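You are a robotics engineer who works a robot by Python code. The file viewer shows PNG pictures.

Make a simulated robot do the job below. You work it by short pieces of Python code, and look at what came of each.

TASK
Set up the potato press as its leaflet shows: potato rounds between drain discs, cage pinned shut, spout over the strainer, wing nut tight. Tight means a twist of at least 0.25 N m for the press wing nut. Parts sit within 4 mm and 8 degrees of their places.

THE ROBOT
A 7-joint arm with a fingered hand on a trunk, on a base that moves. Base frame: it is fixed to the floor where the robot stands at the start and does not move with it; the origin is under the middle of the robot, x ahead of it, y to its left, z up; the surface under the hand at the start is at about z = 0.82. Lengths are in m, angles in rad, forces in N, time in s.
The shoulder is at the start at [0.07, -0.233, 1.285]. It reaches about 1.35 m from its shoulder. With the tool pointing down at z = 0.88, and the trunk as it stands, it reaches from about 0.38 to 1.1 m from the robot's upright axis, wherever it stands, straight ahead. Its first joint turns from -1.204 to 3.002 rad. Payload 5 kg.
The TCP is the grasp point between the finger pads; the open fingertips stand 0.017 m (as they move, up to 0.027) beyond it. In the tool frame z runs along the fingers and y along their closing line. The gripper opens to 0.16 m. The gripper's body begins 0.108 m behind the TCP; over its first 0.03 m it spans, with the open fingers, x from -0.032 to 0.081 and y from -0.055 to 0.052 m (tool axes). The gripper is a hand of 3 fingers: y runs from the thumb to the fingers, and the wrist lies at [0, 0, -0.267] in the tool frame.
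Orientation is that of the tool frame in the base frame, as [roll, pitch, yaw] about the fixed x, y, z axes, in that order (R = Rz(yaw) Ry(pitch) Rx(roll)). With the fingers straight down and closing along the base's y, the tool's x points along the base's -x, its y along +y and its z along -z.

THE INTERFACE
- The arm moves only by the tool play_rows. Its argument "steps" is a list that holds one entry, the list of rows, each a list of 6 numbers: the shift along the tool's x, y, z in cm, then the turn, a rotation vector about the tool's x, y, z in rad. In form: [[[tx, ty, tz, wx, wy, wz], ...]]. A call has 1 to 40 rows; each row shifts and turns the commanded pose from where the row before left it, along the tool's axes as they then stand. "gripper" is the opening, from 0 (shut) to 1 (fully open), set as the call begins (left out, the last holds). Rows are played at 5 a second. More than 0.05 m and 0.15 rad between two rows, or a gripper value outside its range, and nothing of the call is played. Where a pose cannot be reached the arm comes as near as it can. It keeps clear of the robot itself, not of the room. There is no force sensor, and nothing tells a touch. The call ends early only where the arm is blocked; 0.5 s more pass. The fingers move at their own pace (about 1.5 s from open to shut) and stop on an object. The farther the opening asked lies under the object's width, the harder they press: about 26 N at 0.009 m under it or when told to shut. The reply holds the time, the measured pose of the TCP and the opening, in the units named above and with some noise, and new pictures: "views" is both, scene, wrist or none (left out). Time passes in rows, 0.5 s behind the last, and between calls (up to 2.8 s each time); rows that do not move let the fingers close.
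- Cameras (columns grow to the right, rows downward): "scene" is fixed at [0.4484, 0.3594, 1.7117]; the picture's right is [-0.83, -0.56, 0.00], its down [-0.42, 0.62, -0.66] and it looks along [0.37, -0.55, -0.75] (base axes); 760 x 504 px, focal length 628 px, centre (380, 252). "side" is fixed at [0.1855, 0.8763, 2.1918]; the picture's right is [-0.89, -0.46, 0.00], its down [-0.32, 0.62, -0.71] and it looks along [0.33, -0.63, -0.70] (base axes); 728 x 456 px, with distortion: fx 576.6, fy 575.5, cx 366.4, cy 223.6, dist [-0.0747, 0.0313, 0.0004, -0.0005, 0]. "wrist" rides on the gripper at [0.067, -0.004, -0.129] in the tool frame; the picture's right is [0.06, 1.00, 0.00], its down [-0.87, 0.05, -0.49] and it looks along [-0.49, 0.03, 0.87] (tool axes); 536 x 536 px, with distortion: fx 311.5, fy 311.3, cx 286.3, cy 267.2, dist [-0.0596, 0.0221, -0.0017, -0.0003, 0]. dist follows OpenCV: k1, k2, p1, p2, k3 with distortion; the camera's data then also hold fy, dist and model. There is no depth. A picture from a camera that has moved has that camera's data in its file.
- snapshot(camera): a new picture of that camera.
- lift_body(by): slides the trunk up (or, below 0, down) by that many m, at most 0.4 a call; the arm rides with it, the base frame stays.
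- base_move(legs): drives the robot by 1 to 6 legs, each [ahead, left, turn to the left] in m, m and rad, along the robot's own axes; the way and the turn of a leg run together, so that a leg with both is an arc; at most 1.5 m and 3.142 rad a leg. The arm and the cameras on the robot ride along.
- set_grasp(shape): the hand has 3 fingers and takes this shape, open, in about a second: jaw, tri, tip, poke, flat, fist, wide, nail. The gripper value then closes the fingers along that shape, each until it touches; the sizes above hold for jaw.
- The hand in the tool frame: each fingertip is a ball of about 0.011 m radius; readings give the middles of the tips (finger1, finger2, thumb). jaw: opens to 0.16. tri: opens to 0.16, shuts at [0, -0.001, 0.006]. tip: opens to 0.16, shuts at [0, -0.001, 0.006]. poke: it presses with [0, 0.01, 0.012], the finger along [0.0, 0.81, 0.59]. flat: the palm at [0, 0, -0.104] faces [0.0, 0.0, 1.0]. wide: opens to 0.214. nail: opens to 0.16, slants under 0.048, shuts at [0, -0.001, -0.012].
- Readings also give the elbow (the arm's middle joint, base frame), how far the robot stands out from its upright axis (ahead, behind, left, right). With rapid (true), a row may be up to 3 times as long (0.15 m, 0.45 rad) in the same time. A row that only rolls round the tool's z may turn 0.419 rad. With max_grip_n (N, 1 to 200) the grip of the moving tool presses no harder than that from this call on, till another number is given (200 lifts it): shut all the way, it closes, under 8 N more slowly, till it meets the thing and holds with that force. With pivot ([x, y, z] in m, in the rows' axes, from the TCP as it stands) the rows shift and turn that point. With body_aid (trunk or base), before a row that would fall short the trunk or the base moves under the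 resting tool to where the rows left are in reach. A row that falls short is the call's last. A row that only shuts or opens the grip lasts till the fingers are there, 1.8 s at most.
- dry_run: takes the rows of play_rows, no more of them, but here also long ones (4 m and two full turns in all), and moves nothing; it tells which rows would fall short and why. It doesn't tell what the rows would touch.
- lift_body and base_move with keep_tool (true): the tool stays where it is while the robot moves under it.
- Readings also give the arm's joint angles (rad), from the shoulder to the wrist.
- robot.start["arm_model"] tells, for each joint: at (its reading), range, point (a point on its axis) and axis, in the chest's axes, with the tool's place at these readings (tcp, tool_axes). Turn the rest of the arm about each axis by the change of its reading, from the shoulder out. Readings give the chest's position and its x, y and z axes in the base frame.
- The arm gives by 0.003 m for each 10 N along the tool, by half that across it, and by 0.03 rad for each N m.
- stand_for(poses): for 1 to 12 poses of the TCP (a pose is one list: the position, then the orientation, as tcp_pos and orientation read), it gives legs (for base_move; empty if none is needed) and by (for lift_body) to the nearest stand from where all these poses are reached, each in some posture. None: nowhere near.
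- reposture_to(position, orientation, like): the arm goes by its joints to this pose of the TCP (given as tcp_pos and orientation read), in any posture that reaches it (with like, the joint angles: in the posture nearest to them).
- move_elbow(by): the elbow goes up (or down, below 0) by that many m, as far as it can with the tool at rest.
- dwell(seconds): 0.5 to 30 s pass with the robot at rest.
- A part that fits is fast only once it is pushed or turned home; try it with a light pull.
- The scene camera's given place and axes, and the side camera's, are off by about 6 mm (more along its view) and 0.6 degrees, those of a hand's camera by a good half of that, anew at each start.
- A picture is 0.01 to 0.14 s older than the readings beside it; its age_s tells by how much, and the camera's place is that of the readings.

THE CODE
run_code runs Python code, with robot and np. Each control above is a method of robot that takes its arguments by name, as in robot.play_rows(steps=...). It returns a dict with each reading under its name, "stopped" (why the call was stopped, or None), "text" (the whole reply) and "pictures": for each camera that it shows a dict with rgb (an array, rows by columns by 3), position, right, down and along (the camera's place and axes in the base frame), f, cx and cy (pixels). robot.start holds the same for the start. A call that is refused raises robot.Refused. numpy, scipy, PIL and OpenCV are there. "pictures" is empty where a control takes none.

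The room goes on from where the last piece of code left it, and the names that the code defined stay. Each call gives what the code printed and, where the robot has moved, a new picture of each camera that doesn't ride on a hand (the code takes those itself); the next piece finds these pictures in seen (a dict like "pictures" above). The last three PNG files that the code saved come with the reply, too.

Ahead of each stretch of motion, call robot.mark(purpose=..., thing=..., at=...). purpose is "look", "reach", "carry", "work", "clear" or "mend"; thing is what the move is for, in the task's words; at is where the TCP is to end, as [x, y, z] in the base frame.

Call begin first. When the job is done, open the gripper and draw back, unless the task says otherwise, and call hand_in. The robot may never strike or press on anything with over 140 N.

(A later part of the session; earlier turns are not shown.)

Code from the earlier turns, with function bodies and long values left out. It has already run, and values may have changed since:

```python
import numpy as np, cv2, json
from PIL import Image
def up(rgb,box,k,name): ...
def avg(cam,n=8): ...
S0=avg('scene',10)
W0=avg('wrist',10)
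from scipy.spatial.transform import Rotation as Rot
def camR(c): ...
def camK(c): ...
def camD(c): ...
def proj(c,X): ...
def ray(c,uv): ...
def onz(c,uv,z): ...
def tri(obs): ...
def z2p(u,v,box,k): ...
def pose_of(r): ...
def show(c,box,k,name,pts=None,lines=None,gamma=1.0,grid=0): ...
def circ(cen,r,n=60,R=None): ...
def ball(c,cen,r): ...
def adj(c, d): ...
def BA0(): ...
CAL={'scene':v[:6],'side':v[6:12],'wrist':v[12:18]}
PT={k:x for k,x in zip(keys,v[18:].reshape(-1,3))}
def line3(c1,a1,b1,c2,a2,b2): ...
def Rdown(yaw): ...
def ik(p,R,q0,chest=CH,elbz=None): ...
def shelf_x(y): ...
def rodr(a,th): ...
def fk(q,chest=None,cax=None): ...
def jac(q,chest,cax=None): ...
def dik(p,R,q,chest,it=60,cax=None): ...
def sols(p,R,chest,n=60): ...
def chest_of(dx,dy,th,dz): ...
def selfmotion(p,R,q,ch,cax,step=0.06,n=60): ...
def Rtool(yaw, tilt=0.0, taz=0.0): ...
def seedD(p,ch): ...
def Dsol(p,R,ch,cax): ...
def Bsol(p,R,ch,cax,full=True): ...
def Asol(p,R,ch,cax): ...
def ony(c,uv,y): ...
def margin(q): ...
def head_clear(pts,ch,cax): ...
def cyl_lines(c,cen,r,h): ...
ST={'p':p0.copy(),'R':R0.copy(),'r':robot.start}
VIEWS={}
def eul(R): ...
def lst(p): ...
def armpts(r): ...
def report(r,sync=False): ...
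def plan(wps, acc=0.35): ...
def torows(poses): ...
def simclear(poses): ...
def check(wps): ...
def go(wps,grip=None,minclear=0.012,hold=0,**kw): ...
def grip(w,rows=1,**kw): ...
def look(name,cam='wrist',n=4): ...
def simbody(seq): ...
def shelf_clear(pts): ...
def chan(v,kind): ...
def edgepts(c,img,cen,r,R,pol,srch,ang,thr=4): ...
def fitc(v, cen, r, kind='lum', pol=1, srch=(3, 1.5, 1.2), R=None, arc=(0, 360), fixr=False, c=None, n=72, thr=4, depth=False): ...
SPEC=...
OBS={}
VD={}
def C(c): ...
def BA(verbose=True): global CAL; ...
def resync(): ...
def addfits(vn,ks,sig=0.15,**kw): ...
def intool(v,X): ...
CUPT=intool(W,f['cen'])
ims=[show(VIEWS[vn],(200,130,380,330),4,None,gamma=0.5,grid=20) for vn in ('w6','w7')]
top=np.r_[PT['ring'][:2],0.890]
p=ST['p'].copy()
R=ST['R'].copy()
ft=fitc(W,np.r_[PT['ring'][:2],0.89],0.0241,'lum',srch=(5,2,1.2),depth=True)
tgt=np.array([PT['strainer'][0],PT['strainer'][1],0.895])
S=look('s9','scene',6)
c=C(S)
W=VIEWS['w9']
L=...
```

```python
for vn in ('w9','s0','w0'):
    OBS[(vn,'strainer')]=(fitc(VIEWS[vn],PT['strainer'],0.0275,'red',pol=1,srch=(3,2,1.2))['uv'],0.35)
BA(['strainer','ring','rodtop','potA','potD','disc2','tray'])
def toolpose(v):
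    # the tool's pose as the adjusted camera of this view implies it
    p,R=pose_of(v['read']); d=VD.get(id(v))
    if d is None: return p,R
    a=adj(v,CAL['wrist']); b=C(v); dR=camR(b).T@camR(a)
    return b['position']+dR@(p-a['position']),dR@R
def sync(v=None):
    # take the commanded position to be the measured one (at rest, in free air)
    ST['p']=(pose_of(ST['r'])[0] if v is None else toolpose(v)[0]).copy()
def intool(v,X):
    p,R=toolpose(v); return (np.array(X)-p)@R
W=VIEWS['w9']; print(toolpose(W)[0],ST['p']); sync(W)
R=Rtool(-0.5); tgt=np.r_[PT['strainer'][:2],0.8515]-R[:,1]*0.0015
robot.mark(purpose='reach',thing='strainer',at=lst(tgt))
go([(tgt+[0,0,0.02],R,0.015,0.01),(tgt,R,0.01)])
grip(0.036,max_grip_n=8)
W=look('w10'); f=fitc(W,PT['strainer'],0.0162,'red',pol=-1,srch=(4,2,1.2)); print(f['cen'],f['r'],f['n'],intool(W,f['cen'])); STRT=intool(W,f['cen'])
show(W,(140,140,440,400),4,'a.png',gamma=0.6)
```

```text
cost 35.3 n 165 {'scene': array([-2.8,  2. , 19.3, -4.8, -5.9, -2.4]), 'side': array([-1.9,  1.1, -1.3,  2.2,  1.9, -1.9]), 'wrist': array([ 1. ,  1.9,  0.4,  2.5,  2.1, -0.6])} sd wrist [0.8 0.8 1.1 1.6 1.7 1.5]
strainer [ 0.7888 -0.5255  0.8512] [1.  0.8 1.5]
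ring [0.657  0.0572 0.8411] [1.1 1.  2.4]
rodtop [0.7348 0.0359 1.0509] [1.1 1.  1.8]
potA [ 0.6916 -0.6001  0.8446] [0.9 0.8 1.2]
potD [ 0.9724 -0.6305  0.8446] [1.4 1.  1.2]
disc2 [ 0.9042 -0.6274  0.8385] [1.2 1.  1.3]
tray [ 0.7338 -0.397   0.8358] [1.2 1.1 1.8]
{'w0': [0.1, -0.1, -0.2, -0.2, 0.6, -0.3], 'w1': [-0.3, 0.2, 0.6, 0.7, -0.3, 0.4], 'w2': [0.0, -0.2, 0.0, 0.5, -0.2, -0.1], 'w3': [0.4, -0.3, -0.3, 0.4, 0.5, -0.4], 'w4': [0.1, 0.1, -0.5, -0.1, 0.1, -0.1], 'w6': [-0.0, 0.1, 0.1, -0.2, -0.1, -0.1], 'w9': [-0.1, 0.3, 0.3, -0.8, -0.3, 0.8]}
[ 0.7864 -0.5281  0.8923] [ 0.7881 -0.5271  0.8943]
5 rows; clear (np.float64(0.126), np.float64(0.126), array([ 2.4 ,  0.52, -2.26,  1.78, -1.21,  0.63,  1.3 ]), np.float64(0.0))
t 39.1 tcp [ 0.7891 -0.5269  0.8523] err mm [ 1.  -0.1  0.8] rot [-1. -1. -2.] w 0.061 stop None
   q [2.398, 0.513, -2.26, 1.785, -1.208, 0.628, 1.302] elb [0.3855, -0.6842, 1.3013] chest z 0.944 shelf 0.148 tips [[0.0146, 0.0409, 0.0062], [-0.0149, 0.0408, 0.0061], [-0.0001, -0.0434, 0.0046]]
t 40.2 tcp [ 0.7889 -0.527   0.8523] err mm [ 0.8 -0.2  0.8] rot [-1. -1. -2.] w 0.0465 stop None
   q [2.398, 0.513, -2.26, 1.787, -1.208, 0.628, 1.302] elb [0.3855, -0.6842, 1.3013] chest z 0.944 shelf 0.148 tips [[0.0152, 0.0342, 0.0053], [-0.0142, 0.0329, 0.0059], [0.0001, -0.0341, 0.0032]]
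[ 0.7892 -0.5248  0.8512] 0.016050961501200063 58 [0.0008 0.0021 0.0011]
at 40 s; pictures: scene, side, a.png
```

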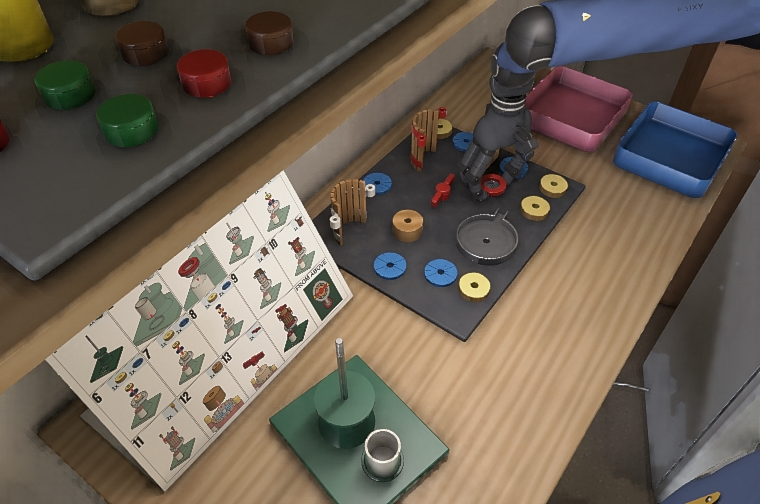

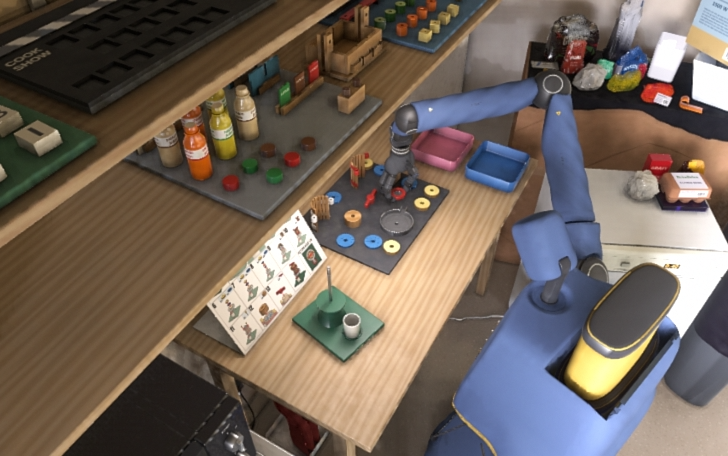

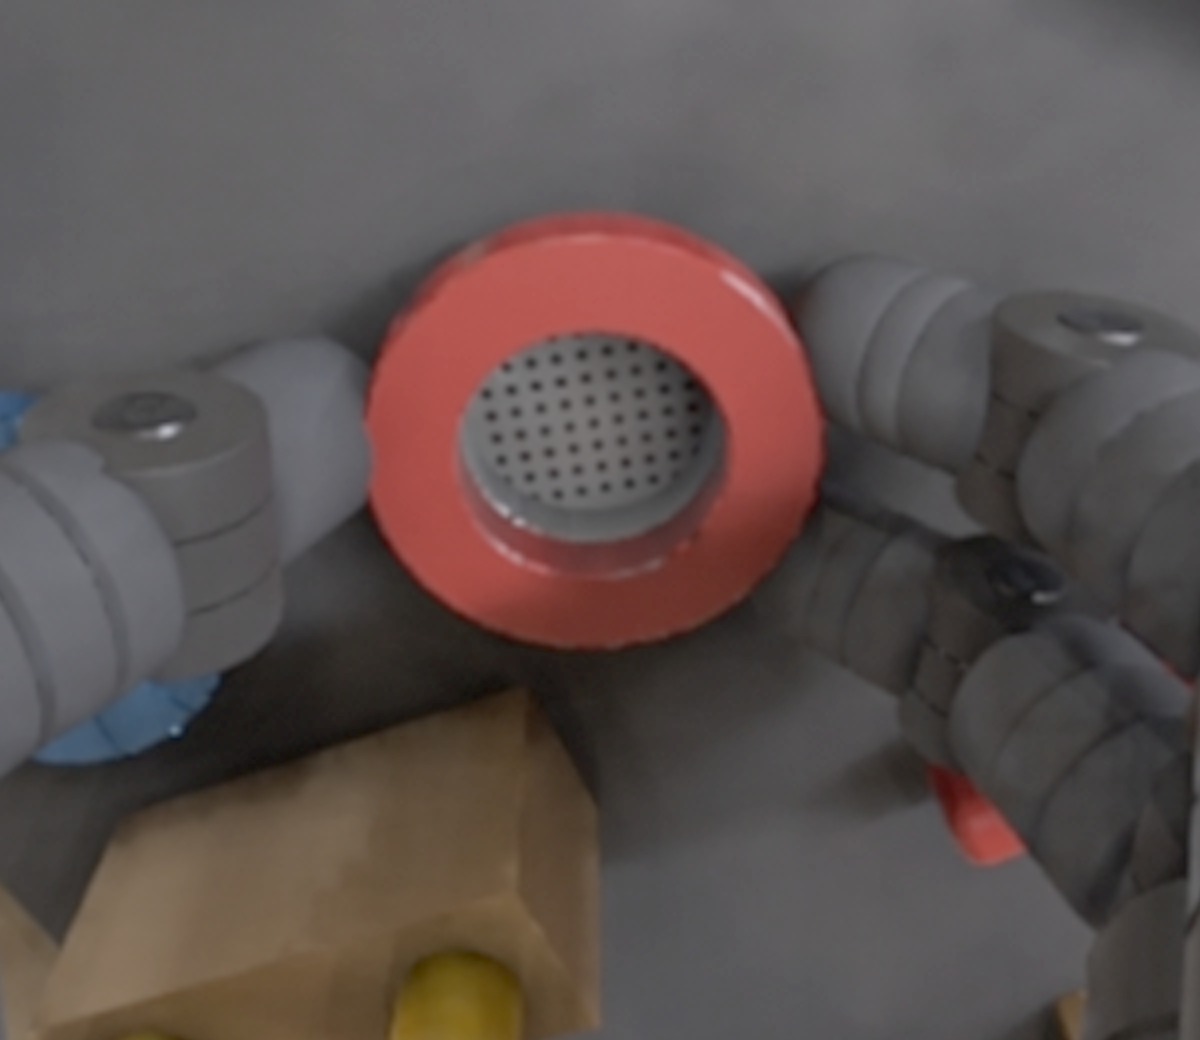

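```python
PT['cupset']=np.array([0.6566,0.0571,0.8907])
az=np.arctan2(*(PT['rodbot']-PT['cupset'])[1::-1]); print(az)
R=Rtool(az); tgt=PT['cupset']+[0,0,0.032]-R@STRT; p=ST['p'].copy()
robot.mark(purpose='carry',thing='strainer',at=lst(tgt))
go([(p+[0,0,0.06],ST['R'],0.02,0.035),([0.64,-0.07,0.95],Rtool(az),0.045,0.09),(tgt,R,0.025)])
W=look('w11'); p,R=toolpose(W)
f=fitc(W,p+R@STRT,0.0161,'red',pol=-1,srch=(4,2,1.2)); print(f['cen'],f['r'],f['n'],intool(W,f['cen']))
g=fitc(W,PT['rodbot'],0.042,'g',pol=0,srch=(4,2,1.2),thr=2); print('ped',g['cen'],g['r'],g['n'])
h=fitc(W,PT['cupset'],0.0241,'g',arc=(120,210),srch=(4,2,1.2),n=180,fixr=True); print('cup',h['cen'],h['r'],h['n'])
c=C(W); show(W,(160,130,420,450),4,'a.png',gamma=0.6,lines=[proj(c,circ(h['cen'],0.0241)),proj(c,circ(g['cen'],0.042))])
```

```text
-0.2640624729204257
22 rows; clear (np.float64(0.103), np.float64(0.103), array([ 2.46, -0.11, -1.66,  1.82, -1.08,  0.8 ,  2.02]), np.float64(0.0))
t 45.1 tcp [0.6615 0.0552 0.9251] err mm [4.7 0.3 1.3] rot [ 1. -0. -4.] w 0.0451 stop None
   q [2.454, -0.105, -1.663, 1.824, -1.087, 0.784, 2.019] elb [0.4943, -0.3546, 1.3751] chest z 0.9447 shelf 0.112 tips [[0.0152, 0.0342, 0.0053], [-0.0142, 0.0329, 0.0059], [0.0001, -0.0335, 0.0046]]
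[0.6606 0.0572 0.924 ] 0.015912671093414668 53 [0.0013 0.0017 0.0011]
ped [0.7343 0.0353 0.9092] 0.041822388088354576 58
cup [0.6564 0.0571 0.8907] 0.0241 32
at 45 s; pictures: scene, side, a.png
```

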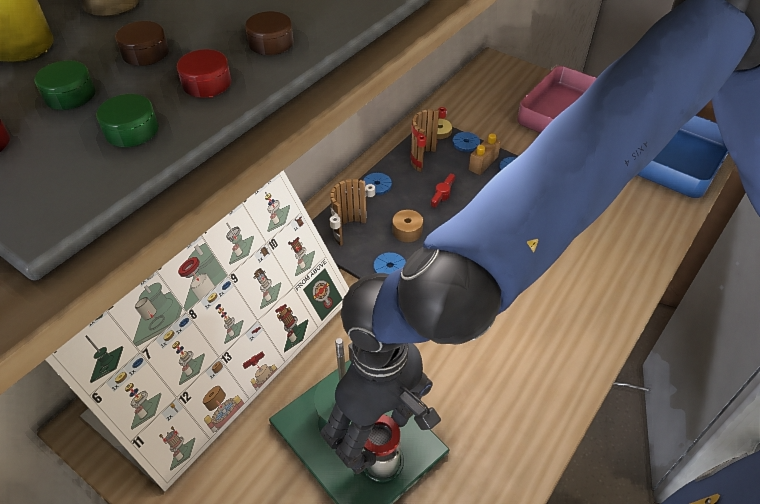

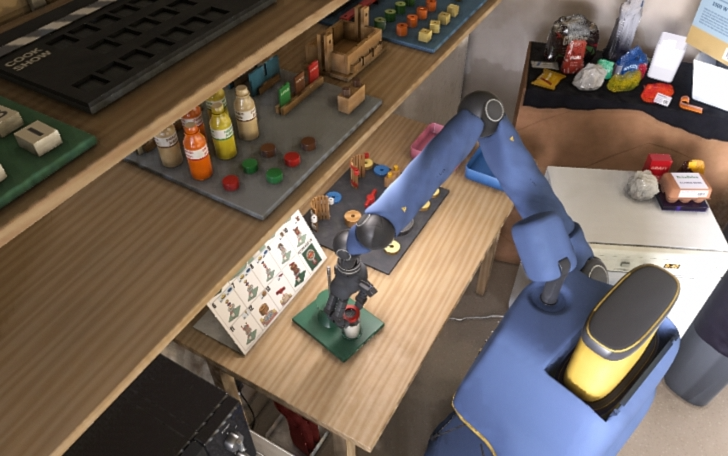

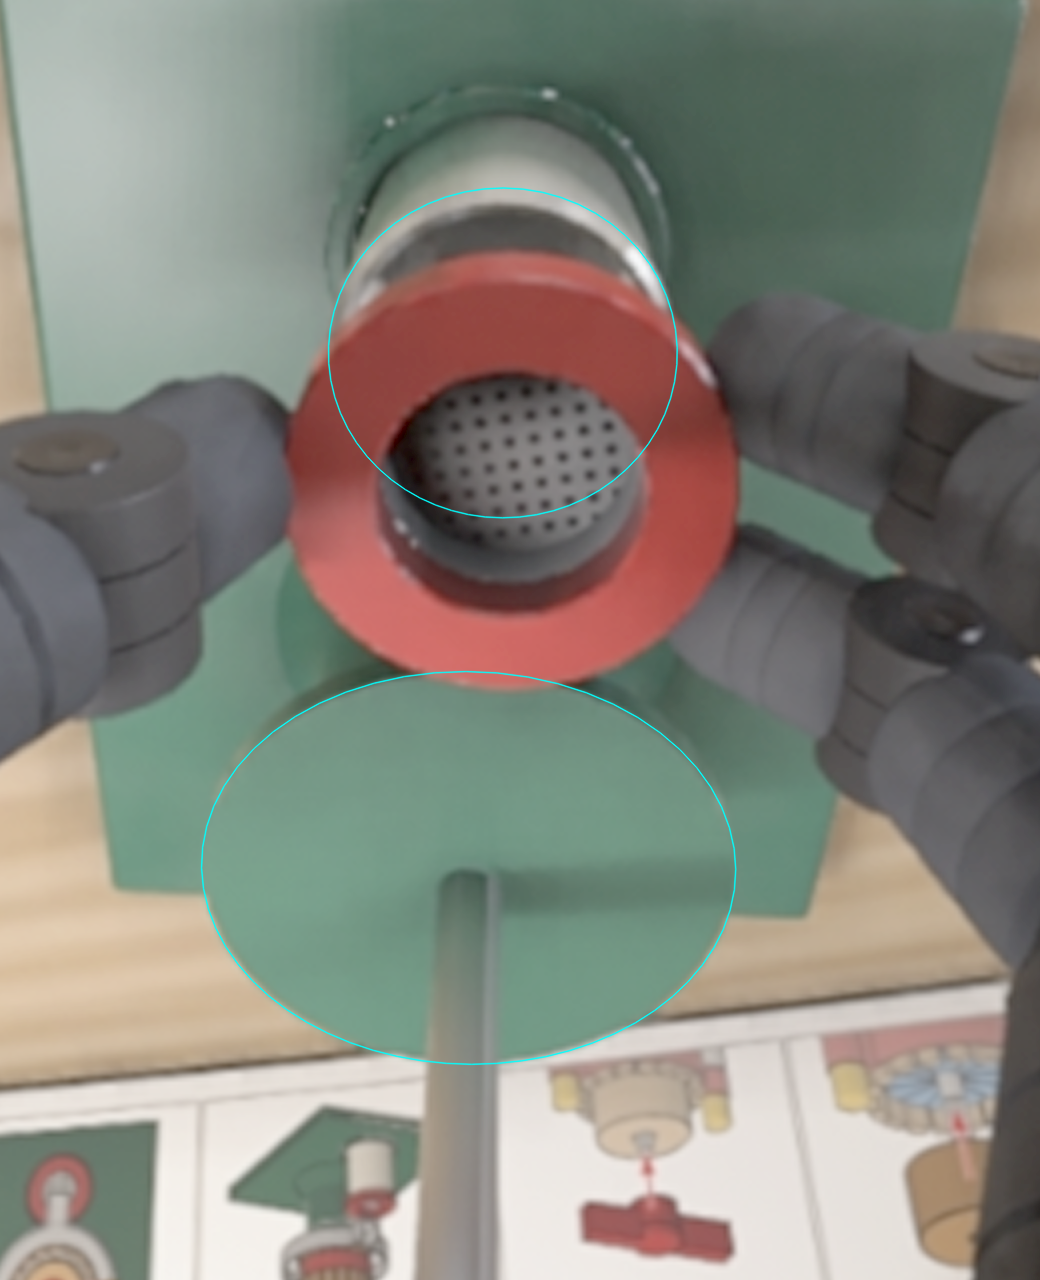

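```python
OBS[('w11','rodbot')]=(g['uv'],0.25)
ST['R']=Rot.from_rotvec([0.003,0,-0.005]).as_matrix()@ST['R']; sync()
d=np.array([-0.0040,-0.0001,-0.0245]); p=ST['p'].copy(); R=ST['R']
robot.mark(purpose='carry',thing='strainer',at=lst(p+d))
go([(p+[d[0],d[1],-0.009],R,0.008,0.003),(p+d,R,0.005)])
W=look('w12'); p,R=toolpose(W)
f=fitc(W,p+R@STRT,0.0161,'red',pol=-1,srch=(4,2,1.2)); print(f['cen'],f['r'],f['n'],intool(W,f['cen']))
show(W,(160,130,420,400),4,'a.png',gamma=0.6)
S=look('s12','scene',6); show(S,(340,400,430,490),10,'b.png',gamma=0.6)
```

```text
5 rows; clear (np.float64(0.103), np.float64(0.103), array([ 2.42, -0.11, -1.67,  1.86, -1.07,  0.74,  2.05]), np.float64(0.0))
t 46.3 tcp [0.6554 0.0554 0.9007] err mm [-2.1  0.3  0.1] rot [-2. -0.  1.] w 0.0451 stop None
   q [2.431, -0.11, -1.67, 1.857, -1.066, 0.747, 2.053] elb [0.5057, -0.358, 1.3622] chest z 0.944 shelf 0.106 tips [[0.0152, 0.0342, 0.0053], [-0.0142, 0.0329, 0.0059], [0.0001, -0.0335, 0.0046]]
[0.6556 0.0572 0.8996] 0.016091945293138156 56 [0.0003 0.0017 0.0011]
at 46 s; pictures: scene, side, a.png, b.png
```

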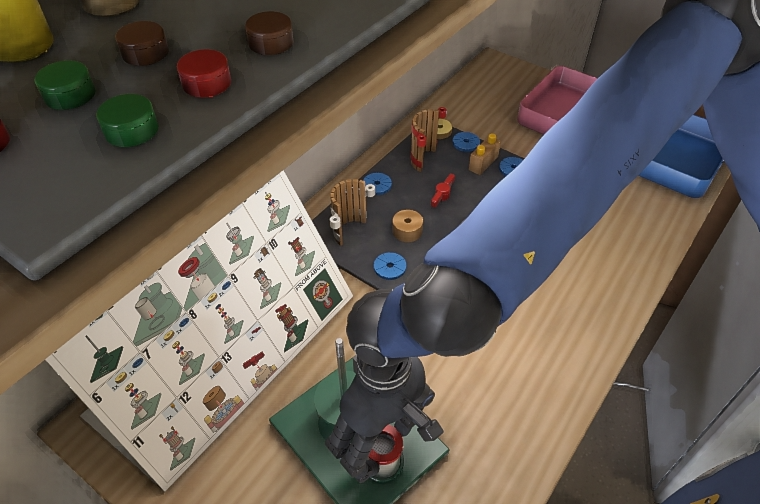

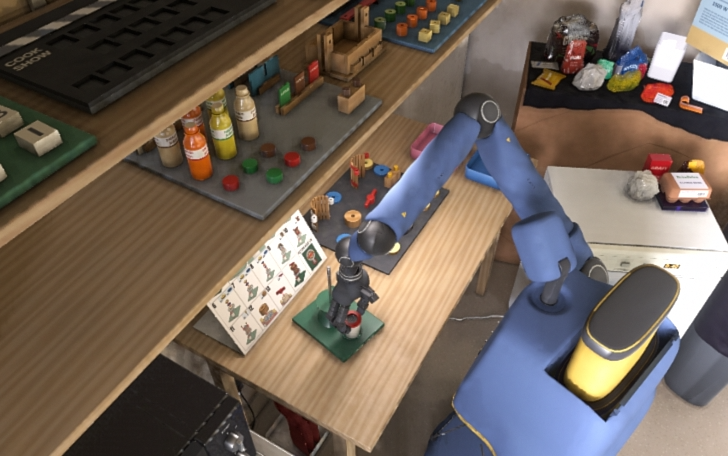

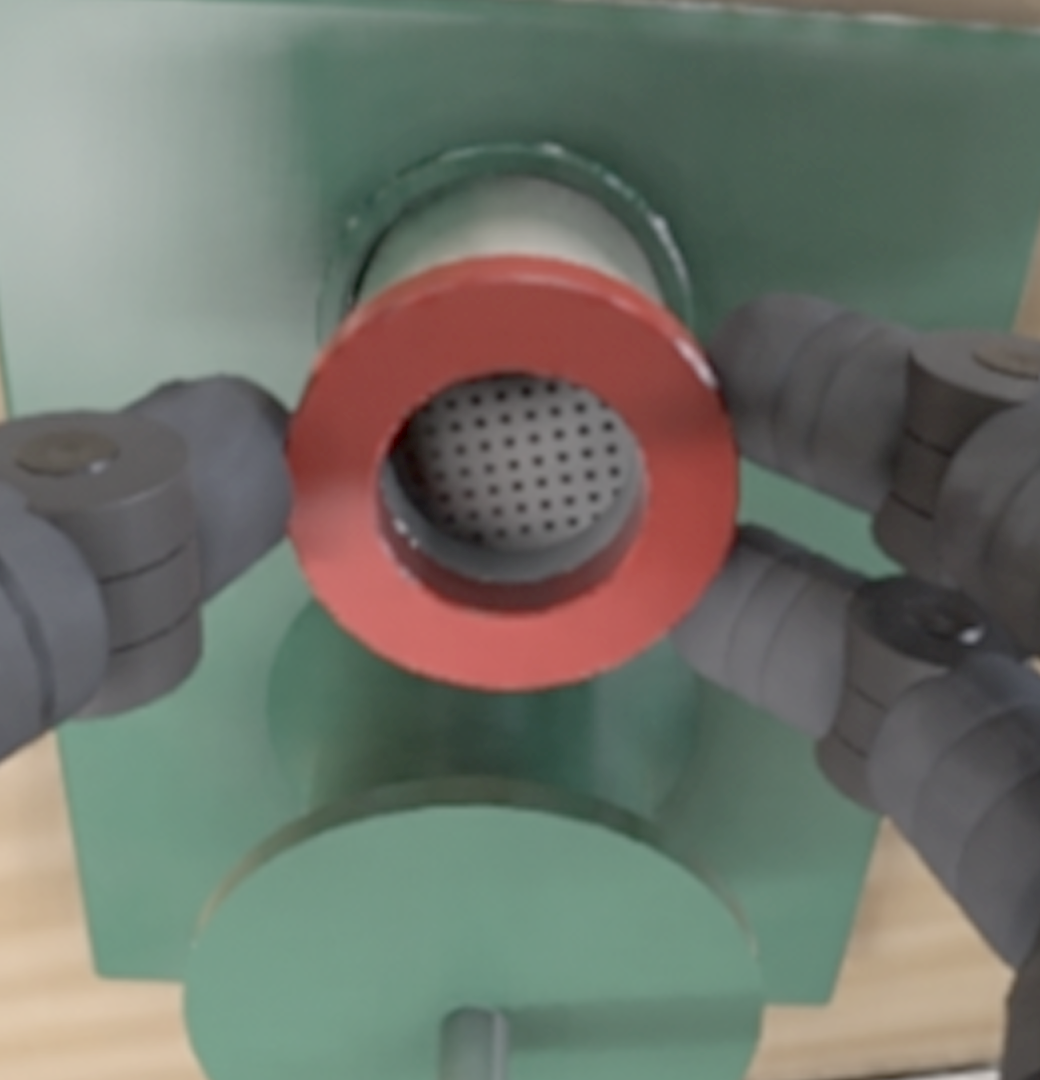

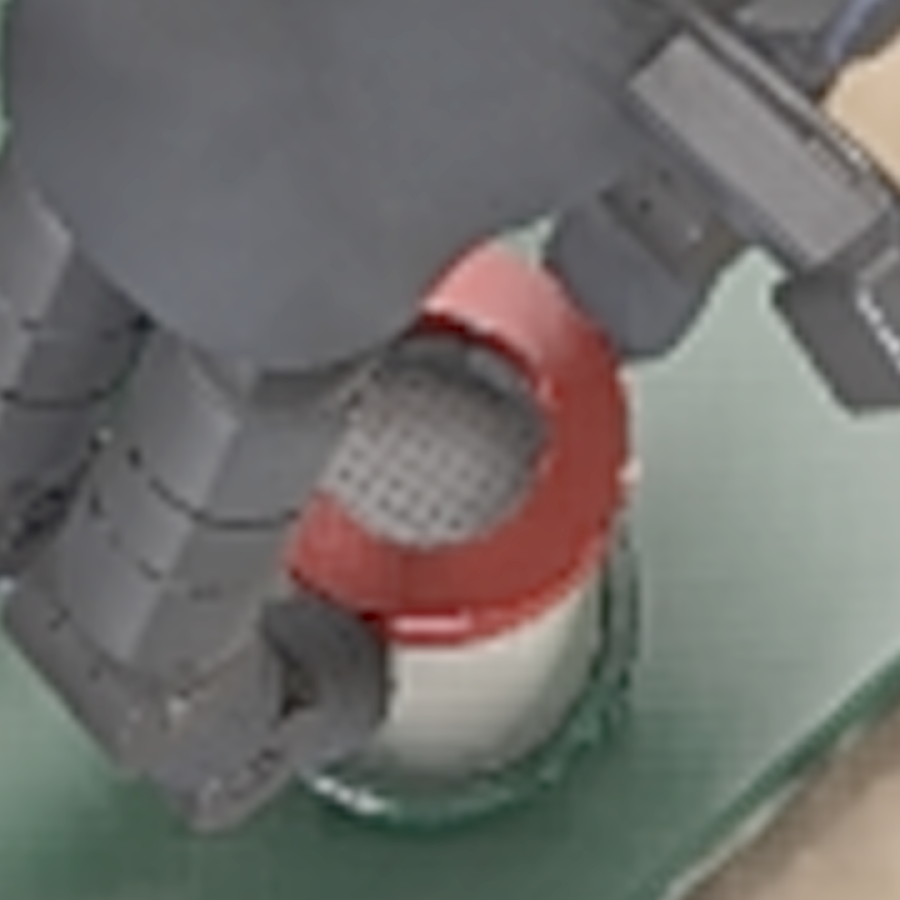

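```python
robot.mark(purpose='clear',thing='strainer',at=lst(ST['p']))
grip(0.064)
W=look('w13'); f=fitc(W,np.r_[PT['cupset'][:2],0.899],0.0277,'red',pol=1,srch=(4,2,1.2),arc=(-100,70),n=120); print('strainer',f['cen'],f['r'],f['n'])
g=fitc(W,PT['rodbot'],0.042,'g',pol=0,srch=(4,2,1.2),thr=2); print('ped',g['cen'],g['r'],g['n'])
for vn in ('w9','w3','w1','w2','s0','w0'):
    f=fitc(VIEWS[vn],PT['tray'],0.0055,'lum',pol=-1,srch=(4,2,1.2) if vn in('w9','w3') else (2,1.2),n=36); print(vn,f['cen'],f['r'],f['n'],round(f['rms'],2))
    if vn in('w9','w3','s0'): OBS[(vn,'tray')]=(f['uv'],0.4)
T=PT['tray']; ims=[]
for vn,box,k in (('w2',(100,270,230,380),7),('s0',(445,195,530,270),11)):
    c=C(VIEWS[vn]); ims.append(show(VIEWS[vn],box,k,None,gamma=0.7,lines=[proj(c,circ(np.r_[T[:2],0.851],0.055)),proj(c,circ(np.r_[T[:2],0.832],0.055))]))
Hh=max(o.shape[0] for o in ims); Image.fromarray(np.hstack([np.pad(o,((0,Hh-o.shape[0]),(0,0),(0,0))) for o in ims])).save('a.png')
c=C(VIEWS['w9']); show(VIEWS['w9'],(310,0,536,150),5,'b.png',grid=20,gamma=1.6,lines=[proj(c,circ(np.r_[T[:2],0.851],0.055))])
c=C(VIEWS['w3']); show(VIEWS['w3'],(0,70,140,270),5,'c.png',grid=20,gamma=0.7,lines=[proj(c,circ(np.r_[T[:2],0.851],0.055)),proj(c,circ(np.r_[T[:2],0.832],0.055))])
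```

```text
t 47.5 tcp [0.6554 0.0553 0.9008] err mm [-2.1  0.2  0.2] rot [-2. -0.  1.] w 0.0631 stop None
   q [2.431, -0.11, -1.67, 1.857, -1.066, 0.747, 2.053] elb [0.5057, -0.358, 1.3622] chest z 0.944 shelf 0.106 tips [[0.0152, 0.0416, 0.0057], [-0.0147, 0.0419, 0.0059], [0.0004, -0.0428, 0.005]]
strainer [0.6559 0.0567 0.899 ] 0.027077256062986946 57
ped [0.7343 0.0355 0.9092] 0.04206100500996891 59
w9 [ 0.7336 -0.3962  0.8358] 0.0068670465338436255 25 0.09
w3 [ 0.7333 -0.3958  0.8358] 0.006062220565679187 36 0.1
w1 [ 0.733  -0.3962  0.8358] 0.005911015580099558 36 0.15
w2 [ 0.7328 -0.3961  0.8358] 0.005852527922087047 36 0.15
s0 [ 0.7333 -0.3961  0.8358] 0.006005125184522062 36 0.12
w0 [ 0.7336 -0.3965  0.8358] 0.006127048068349874 31 0.08
at 48 s; pictures: scene, side, a.png, b.png, c.png
```

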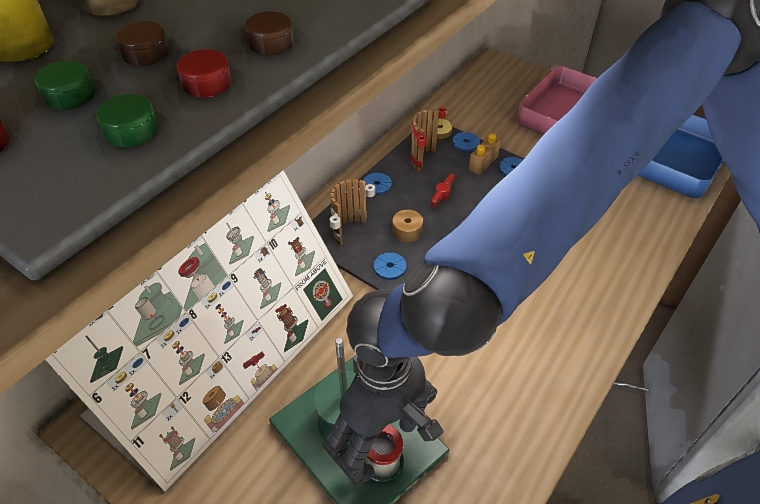

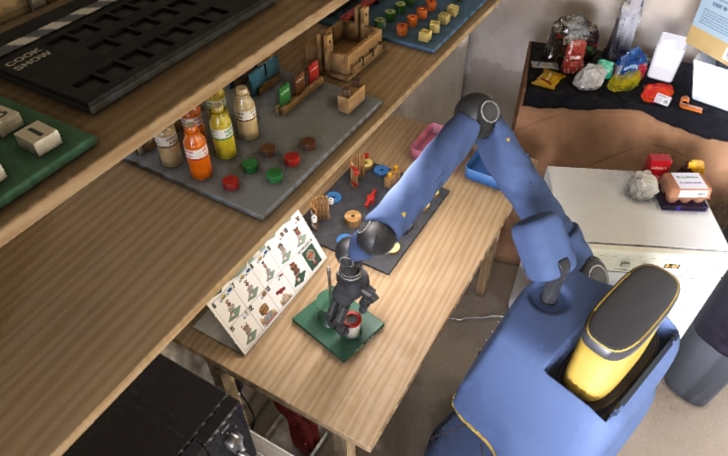

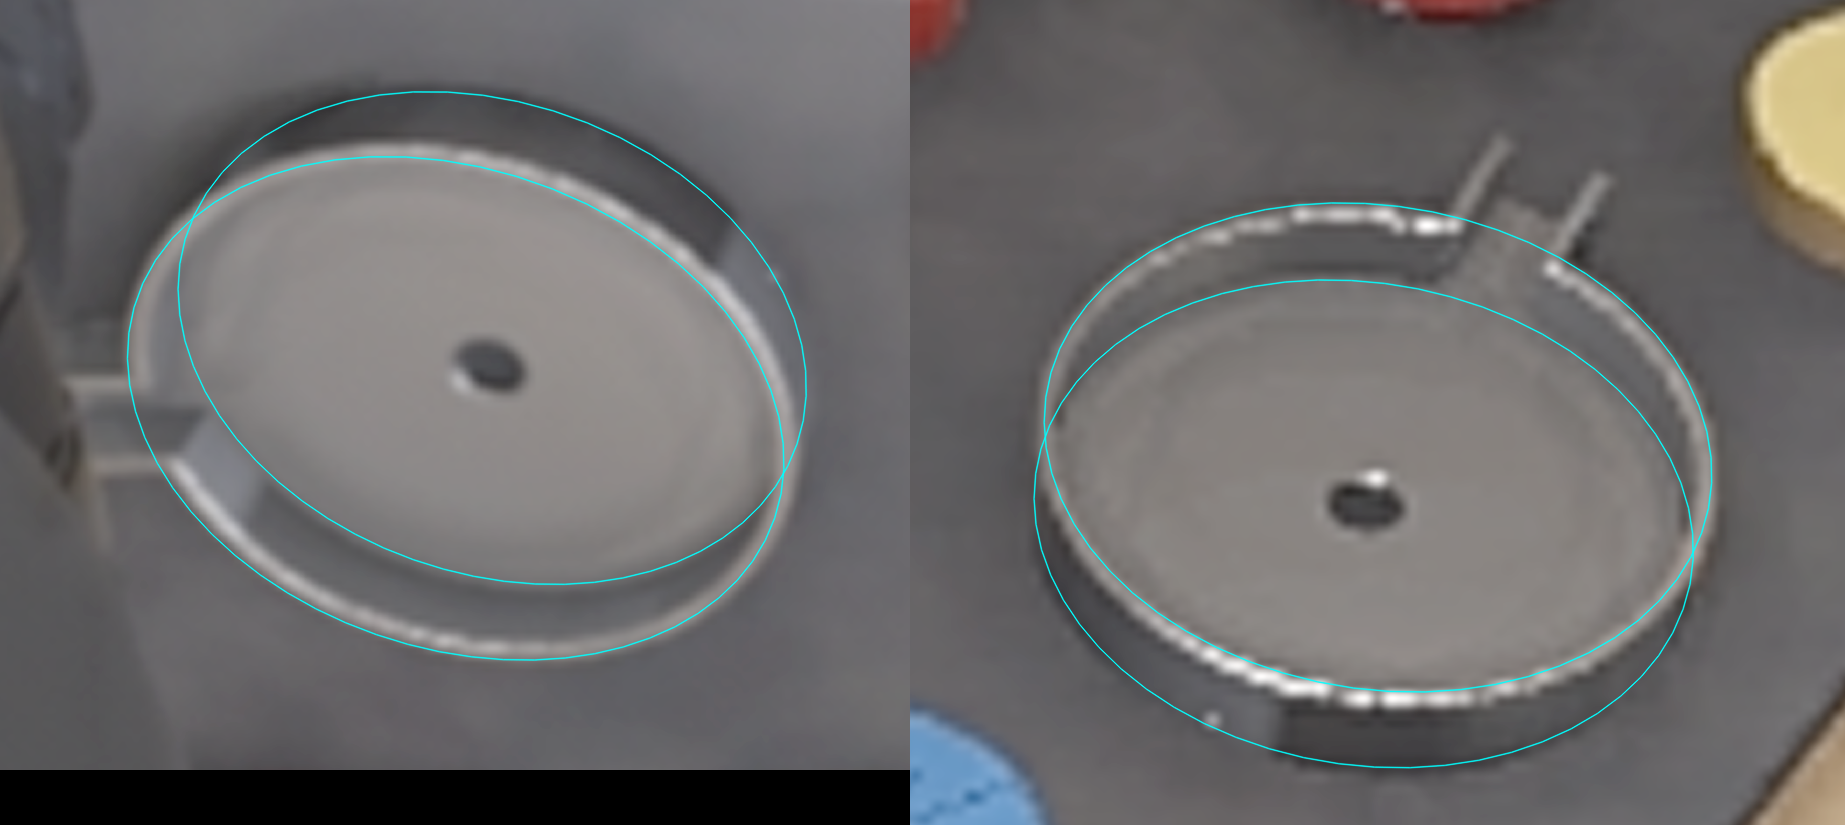

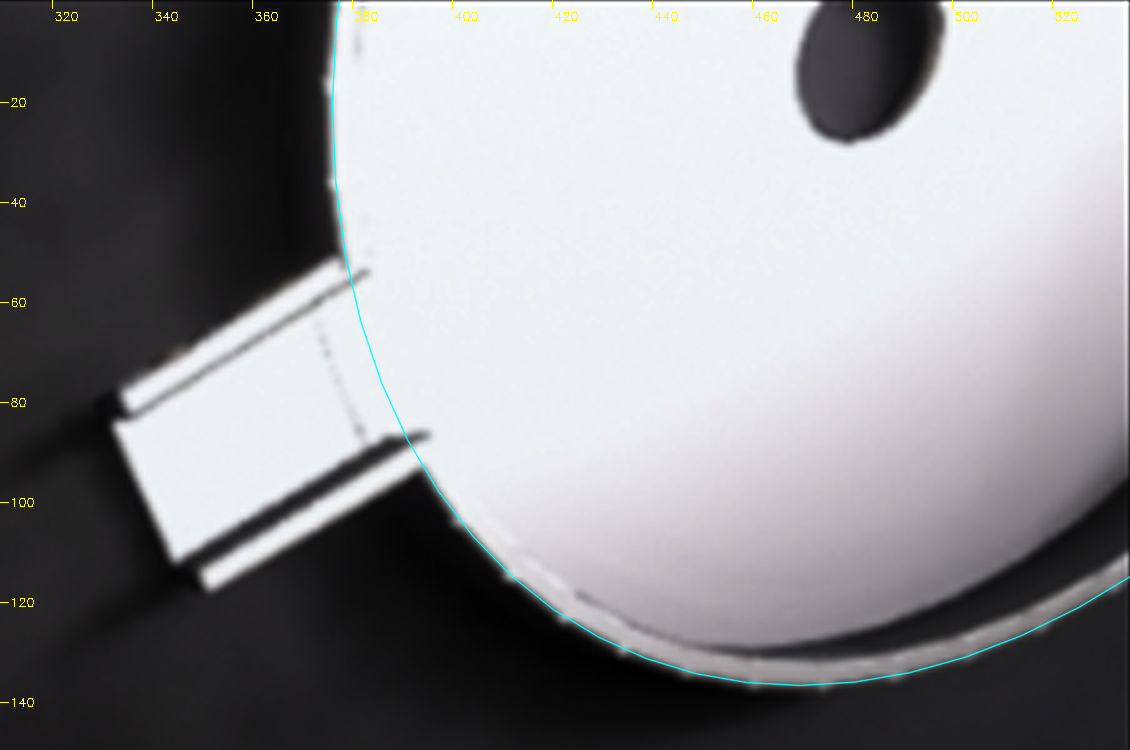

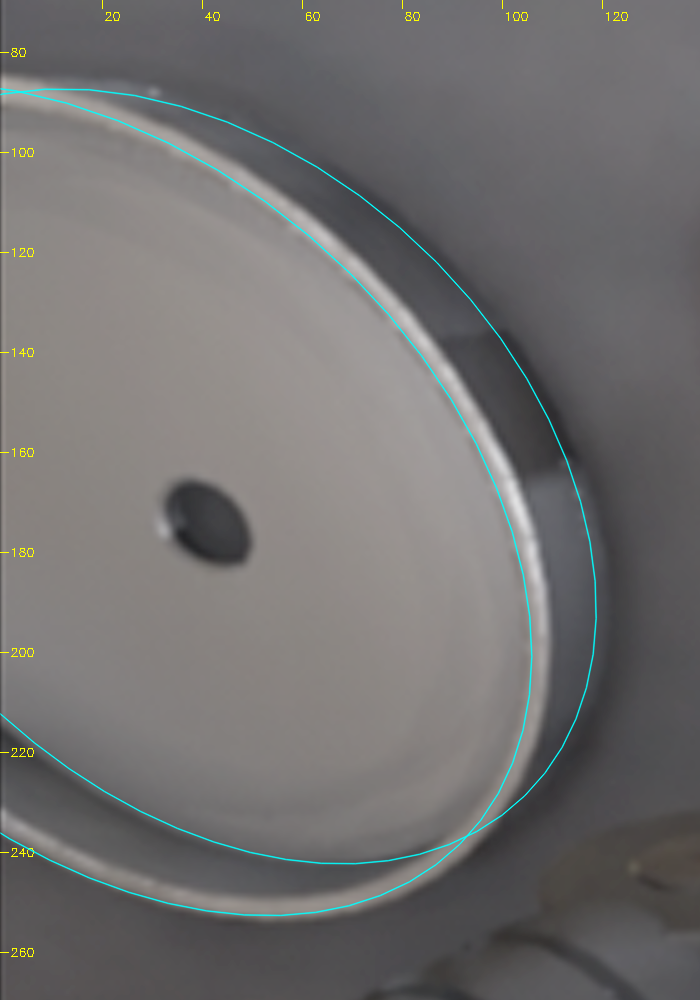

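```python
BA(['tray','rodtop','rodbot'])
c=C(VIEWS['w9'])
for z in (0.846,0.850):
    a=onz(c,[(333.7,77.5),(351,117.5),(376.5,51.0),(394,93)],z); d=(a[0]+a[1])/2-PT['tray']; d2=(a[0]+a[1]-a[2]-a[3]); print(z,a,np.degrees(np.arctan2(d[1],d[0])),np.hypot(*d[:2]),np.degrees(np.arctan2(d2[1],d2[0])))
SPAZ=np.arctan2(d[1],d[0])
def Rt(yaw,tilt=0.): return Rtool(yaw,np.radians(tilt),yaw)
BALL=np.array([0,0,0.0055])
yaw=SPAZ+np.pi; R=Rt(yaw,12); u=np.array([np.cos(SPAZ),np.sin(SPAZ),0])
tgtT=np.r_[PT['tray'][:2],0.846]+u*0.016-R@BALL-R[:,1]*0.0005; print(yaw,tgtT)
sync(); p=ST['p'].copy(); R0_=ST['R'].copy()
wps=[(p+[0,0,0.05],R0_,0.02,0.025),([0.63,-0.12,0.965],Rt(0.1,3),0.045,0.07),(tgtT+[-0.01,0.02,0.08],Rt(yaw-0.1,11),0.045,0.03),(tgtT+[0,0,0.04],R,0.02)]
check(wps)
robot.mark(purpose='reach',thing='tray',at=lst(tgtT))
go(wps,grip=0.118)
W=look('w14'); c=C(W); T=PT['tray']
show(W,(0,0,536,536),2,'a.png',gamma=0.8,lines=[proj(c,circ(np.r_[T[:2],0.850],0.056)),proj(c,circ(T,0.0066))])
```

```text
cost 36.6 n 171 {'scene': array([-2.5,  2. , 19.5, -4.8, -6.1, -2.6]), 'side': array([-1.5,  1.2, -0.8,  2.3,  1.7, -2.1]), 'wrist': array([ 1.1,  1.9,  0.4,  2.4,  1.9, -1. ])} sd wrist [0.8 0.7 1.1 1.6 1.6 1.4]
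tray [ 0.7335 -0.3962  0.8357] [0.8 0.8 1.2]
rodtop [0.7347 0.0357 1.0507] [1.1 0.9 1.7]
rodbot [0.7348 0.0357 0.9091] [1.1 0.9 1.5]
{'w0': [0.1, -0.1, -0.1, -0.2, 0.7, -0.1], 'w1': [-0.3, 0.2, 0.6, 0.7, -0.4, 0.4], 'w11': [0.3, 0.1, -0.0, -0.2, 0.4, -0.1], 'w2': [0.0, -0.2, 0.0, 0.6, -0.2, -0.1], 'w3': [0.4, -0.3, -0.4, 0.5, 0.4, -0.6], 'w4': [0.0, 0.1, -0.5, -0.1, 0.0, -0.1], 'w6': [-0.2, 0.0, 0.1, -0.1, -0.3, -0.0], 'w9': [-0.1, 0.2, 0.3, -1.0, -0.3, 0.7]}
0.846 [[ 0.7297 -0.474   0.846 ]
 [ 0.7503 -0.4724  0.846 ]
 [ 0.7279 -0.4513  0.846 ]
 [ 0.7486 -0.4488  0.846 ]] -85.14590217434024 0.07728505748583714 -85.6724026777988
0.85 [[ 0.7296 -0.4746  0.85  ]
 [ 0.7498 -0.473   0.85  ]
 [ 0.7279 -0.4524  0.85  ]
 [ 0.7481 -0.4499  0.85  ]] -85.3946255620056 0.07785763326886697 -85.67240267779873
1.6511752740250822 [ 0.7353 -0.4132  0.8514]
21 rows; clear (np.float64(0.108), np.float64(0.108), array([ 2.52,  0.53, -2.28,  1.94, -0.92,  0.8 , -0.57]), np.float64(0.0))
every row is in reach
fingertips at the last pose, as now bent (base frame): [[0.695, -0.429, 0.883], [0.693, -0.4, 0.89], [0.779, -0.408, 0.888]]
21 rows; clear (np.float64(0.108), np.float64(0.108), array([ 2.52,  0.53, -2.28,  1.94, -0.92,  0.8 , -0.57]), np.float64(0.0))
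t 52.4 tcp [ 0.7376 -0.4137  0.8924] err mm [ 2.3 -0.5  1. ] rot [0. 4. 8.] w 0.1178 stop None
   q [2.485, 0.543, -2.222, 1.93, -0.991, 0.798, -0.599] elb [0.3411, -0.6816, 1.324] chest z 0.945 shelf 0.134 tips [[0.0147, 0.0695, 0.0071], [-0.0147, 0.0687, 0.0076], [-0.0003, -0.0707, 0.0049]]
at 52 s; pictures: scene, side, a.png
```

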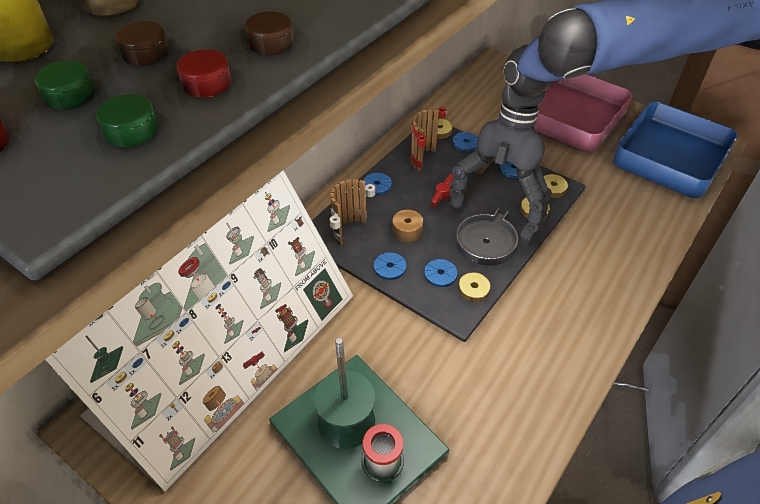

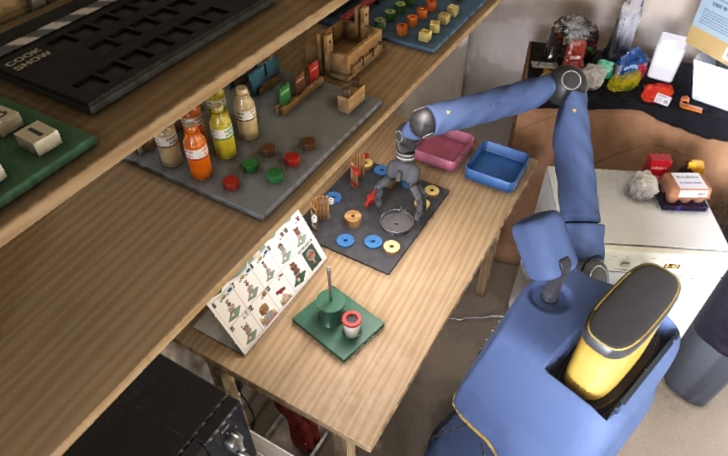

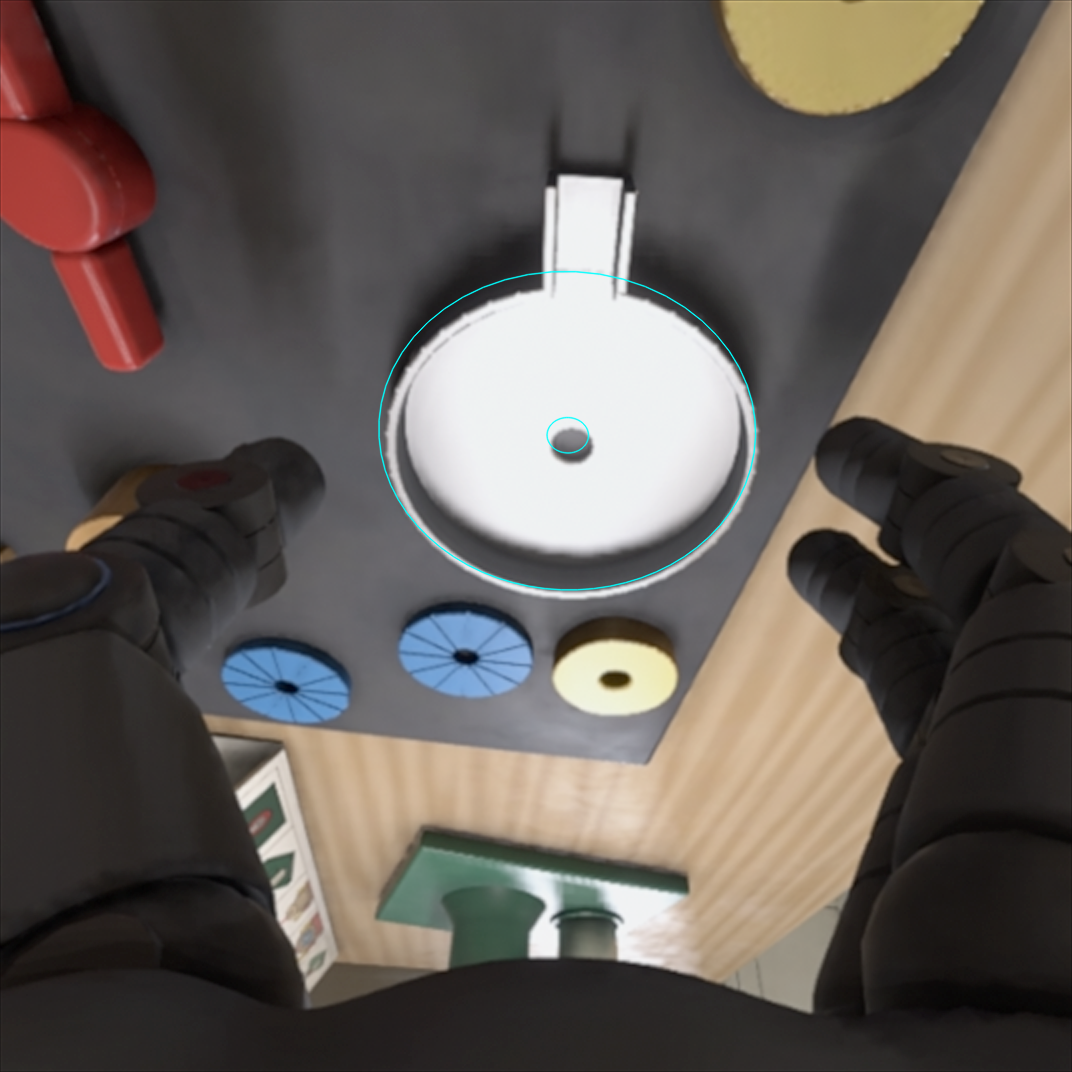

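```python
W=VIEWS['w14']; c=C(W)
for k,uv in (('disc4',(286,686)),('disc5',(465,656)),('potC',(614,679))):
    X=onz(c,z2p(*uv,(0,0),2),PT[k][2]); f=fitc(W,X,SPEC[k][0],SPEC[k][1],srch=(3,2,1.2)); OBS[('w14',k)]=(f['uv'],0.2); print(k,((f['cen']-PT[k])*1000).round(1),f['r'],f['n'])
X=onz(c,z2p(572,444,(0,0),2),PT['tray'][2]); f=fitc(W,X,0.0066,'lum',pol=-1,srch=(3,2,1.2)); print(((f['cen']-PT['tray'])*1000).round(1),f['r'],f['n'])
OBS[('w14','tray')]=(f['uv'],0.3)
BA(['tray','rodtop','rodbot','disc5','potC','potA','ring'])
for (vn,k),(uv,sg) in OBS.items():
    e=proj(C(VIEWS[vn]),PT[k])[0]-uv
    if vn=='w14' or np.abs(e).max()>2*sg: print(vn,k,e.round(2),sg)
c=C(W); T=PT['tray']
show(W,(170,70,400,320),5,'a.png',gamma=1.3,lines=[proj(c,circ(np.r_[T[:2],0.850],0.056)),proj(c,circ(T,0.0066))])
```

```text
disc4 [-2.9  4.8  0. ] 0.029181001439658957 62
disc5 [-2.7  4.6  0. ] 0.029055905362146774 67
potC [-3.2  4.6  0. ] 0.027100362751654443 64
[-1.9  3.8  0. ] 0.006700096133980189 72
cost 44.7 n 179 {'scene': array([-2. ,  3. , 19.4, -4.3, -5.3, -3.7]), 'side': array([-1.2,  2.1,  0.6,  2.8,  2.3, -3.1]), 'wrist': array([ 1.6,  1.3, -1.5,  3.3,  1.1, -1.3])} sd wrist [0.5 0.7 1.  1.5 1.4 1.4]
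tray [ 0.732  -0.3954  0.8371] [0.5 0.5 1.1]
rodtop [0.7326 0.0363 1.0522] [0.9 0.7 1.7]
rodbot [0.7326 0.0363 0.911 ] [0.9 0.7 1.5]
disc5 [ 0.7623 -0.2834  0.8402] [0.5 0.5 1.2]
potC [ 0.6973 -0.286   0.8463] [0.5 0.5 1.1]
potA [ 0.69   -0.5992  0.8463] [0.6 0.6 1.2]
ring [0.6548 0.0575 0.8435] [0.8 0.7 2.3]
{'w0': [0.3, 0.2, -0.1, -0.4, 1.8, -0.4], 'w1': [-0.1, 0.4, 0.6, 0.6, 0.2, 0.1], 'w11': [0.1, 0.1, -0.0, -0.1, 0.1, -0.0], 'w14': [-0.2, -0.6, -0.4, 0.7, -2.2, 1.4], 'w2': [0.2, -0.1, 0.0, 0.4, 0.4, -0.4], 'w3': [0.7, -0.4, -0.2, 0.6, 0.8, -1.2], 'w4': [0.3, -0.0, -0.6, 0.1, 0.4, -0.2], 'w6': [-0.4, 0.0, 0.0, -0.0, -0.5, 0.0], 'w9': [-0.3, 0.2, 0.2, -1.0, -0.6, 0.6]}
w0 rk2 [-0.29  1.15] 0.5
w14 disc4 [-0.15  0.01] 0.2
w14 disc5 [ 0.04 -0.04] 0.2
w14 potC [-0.12 -0.03] 0.2
w14 tray [0.34 0.01] 0.3
at 52 s; pictures: a.png
```

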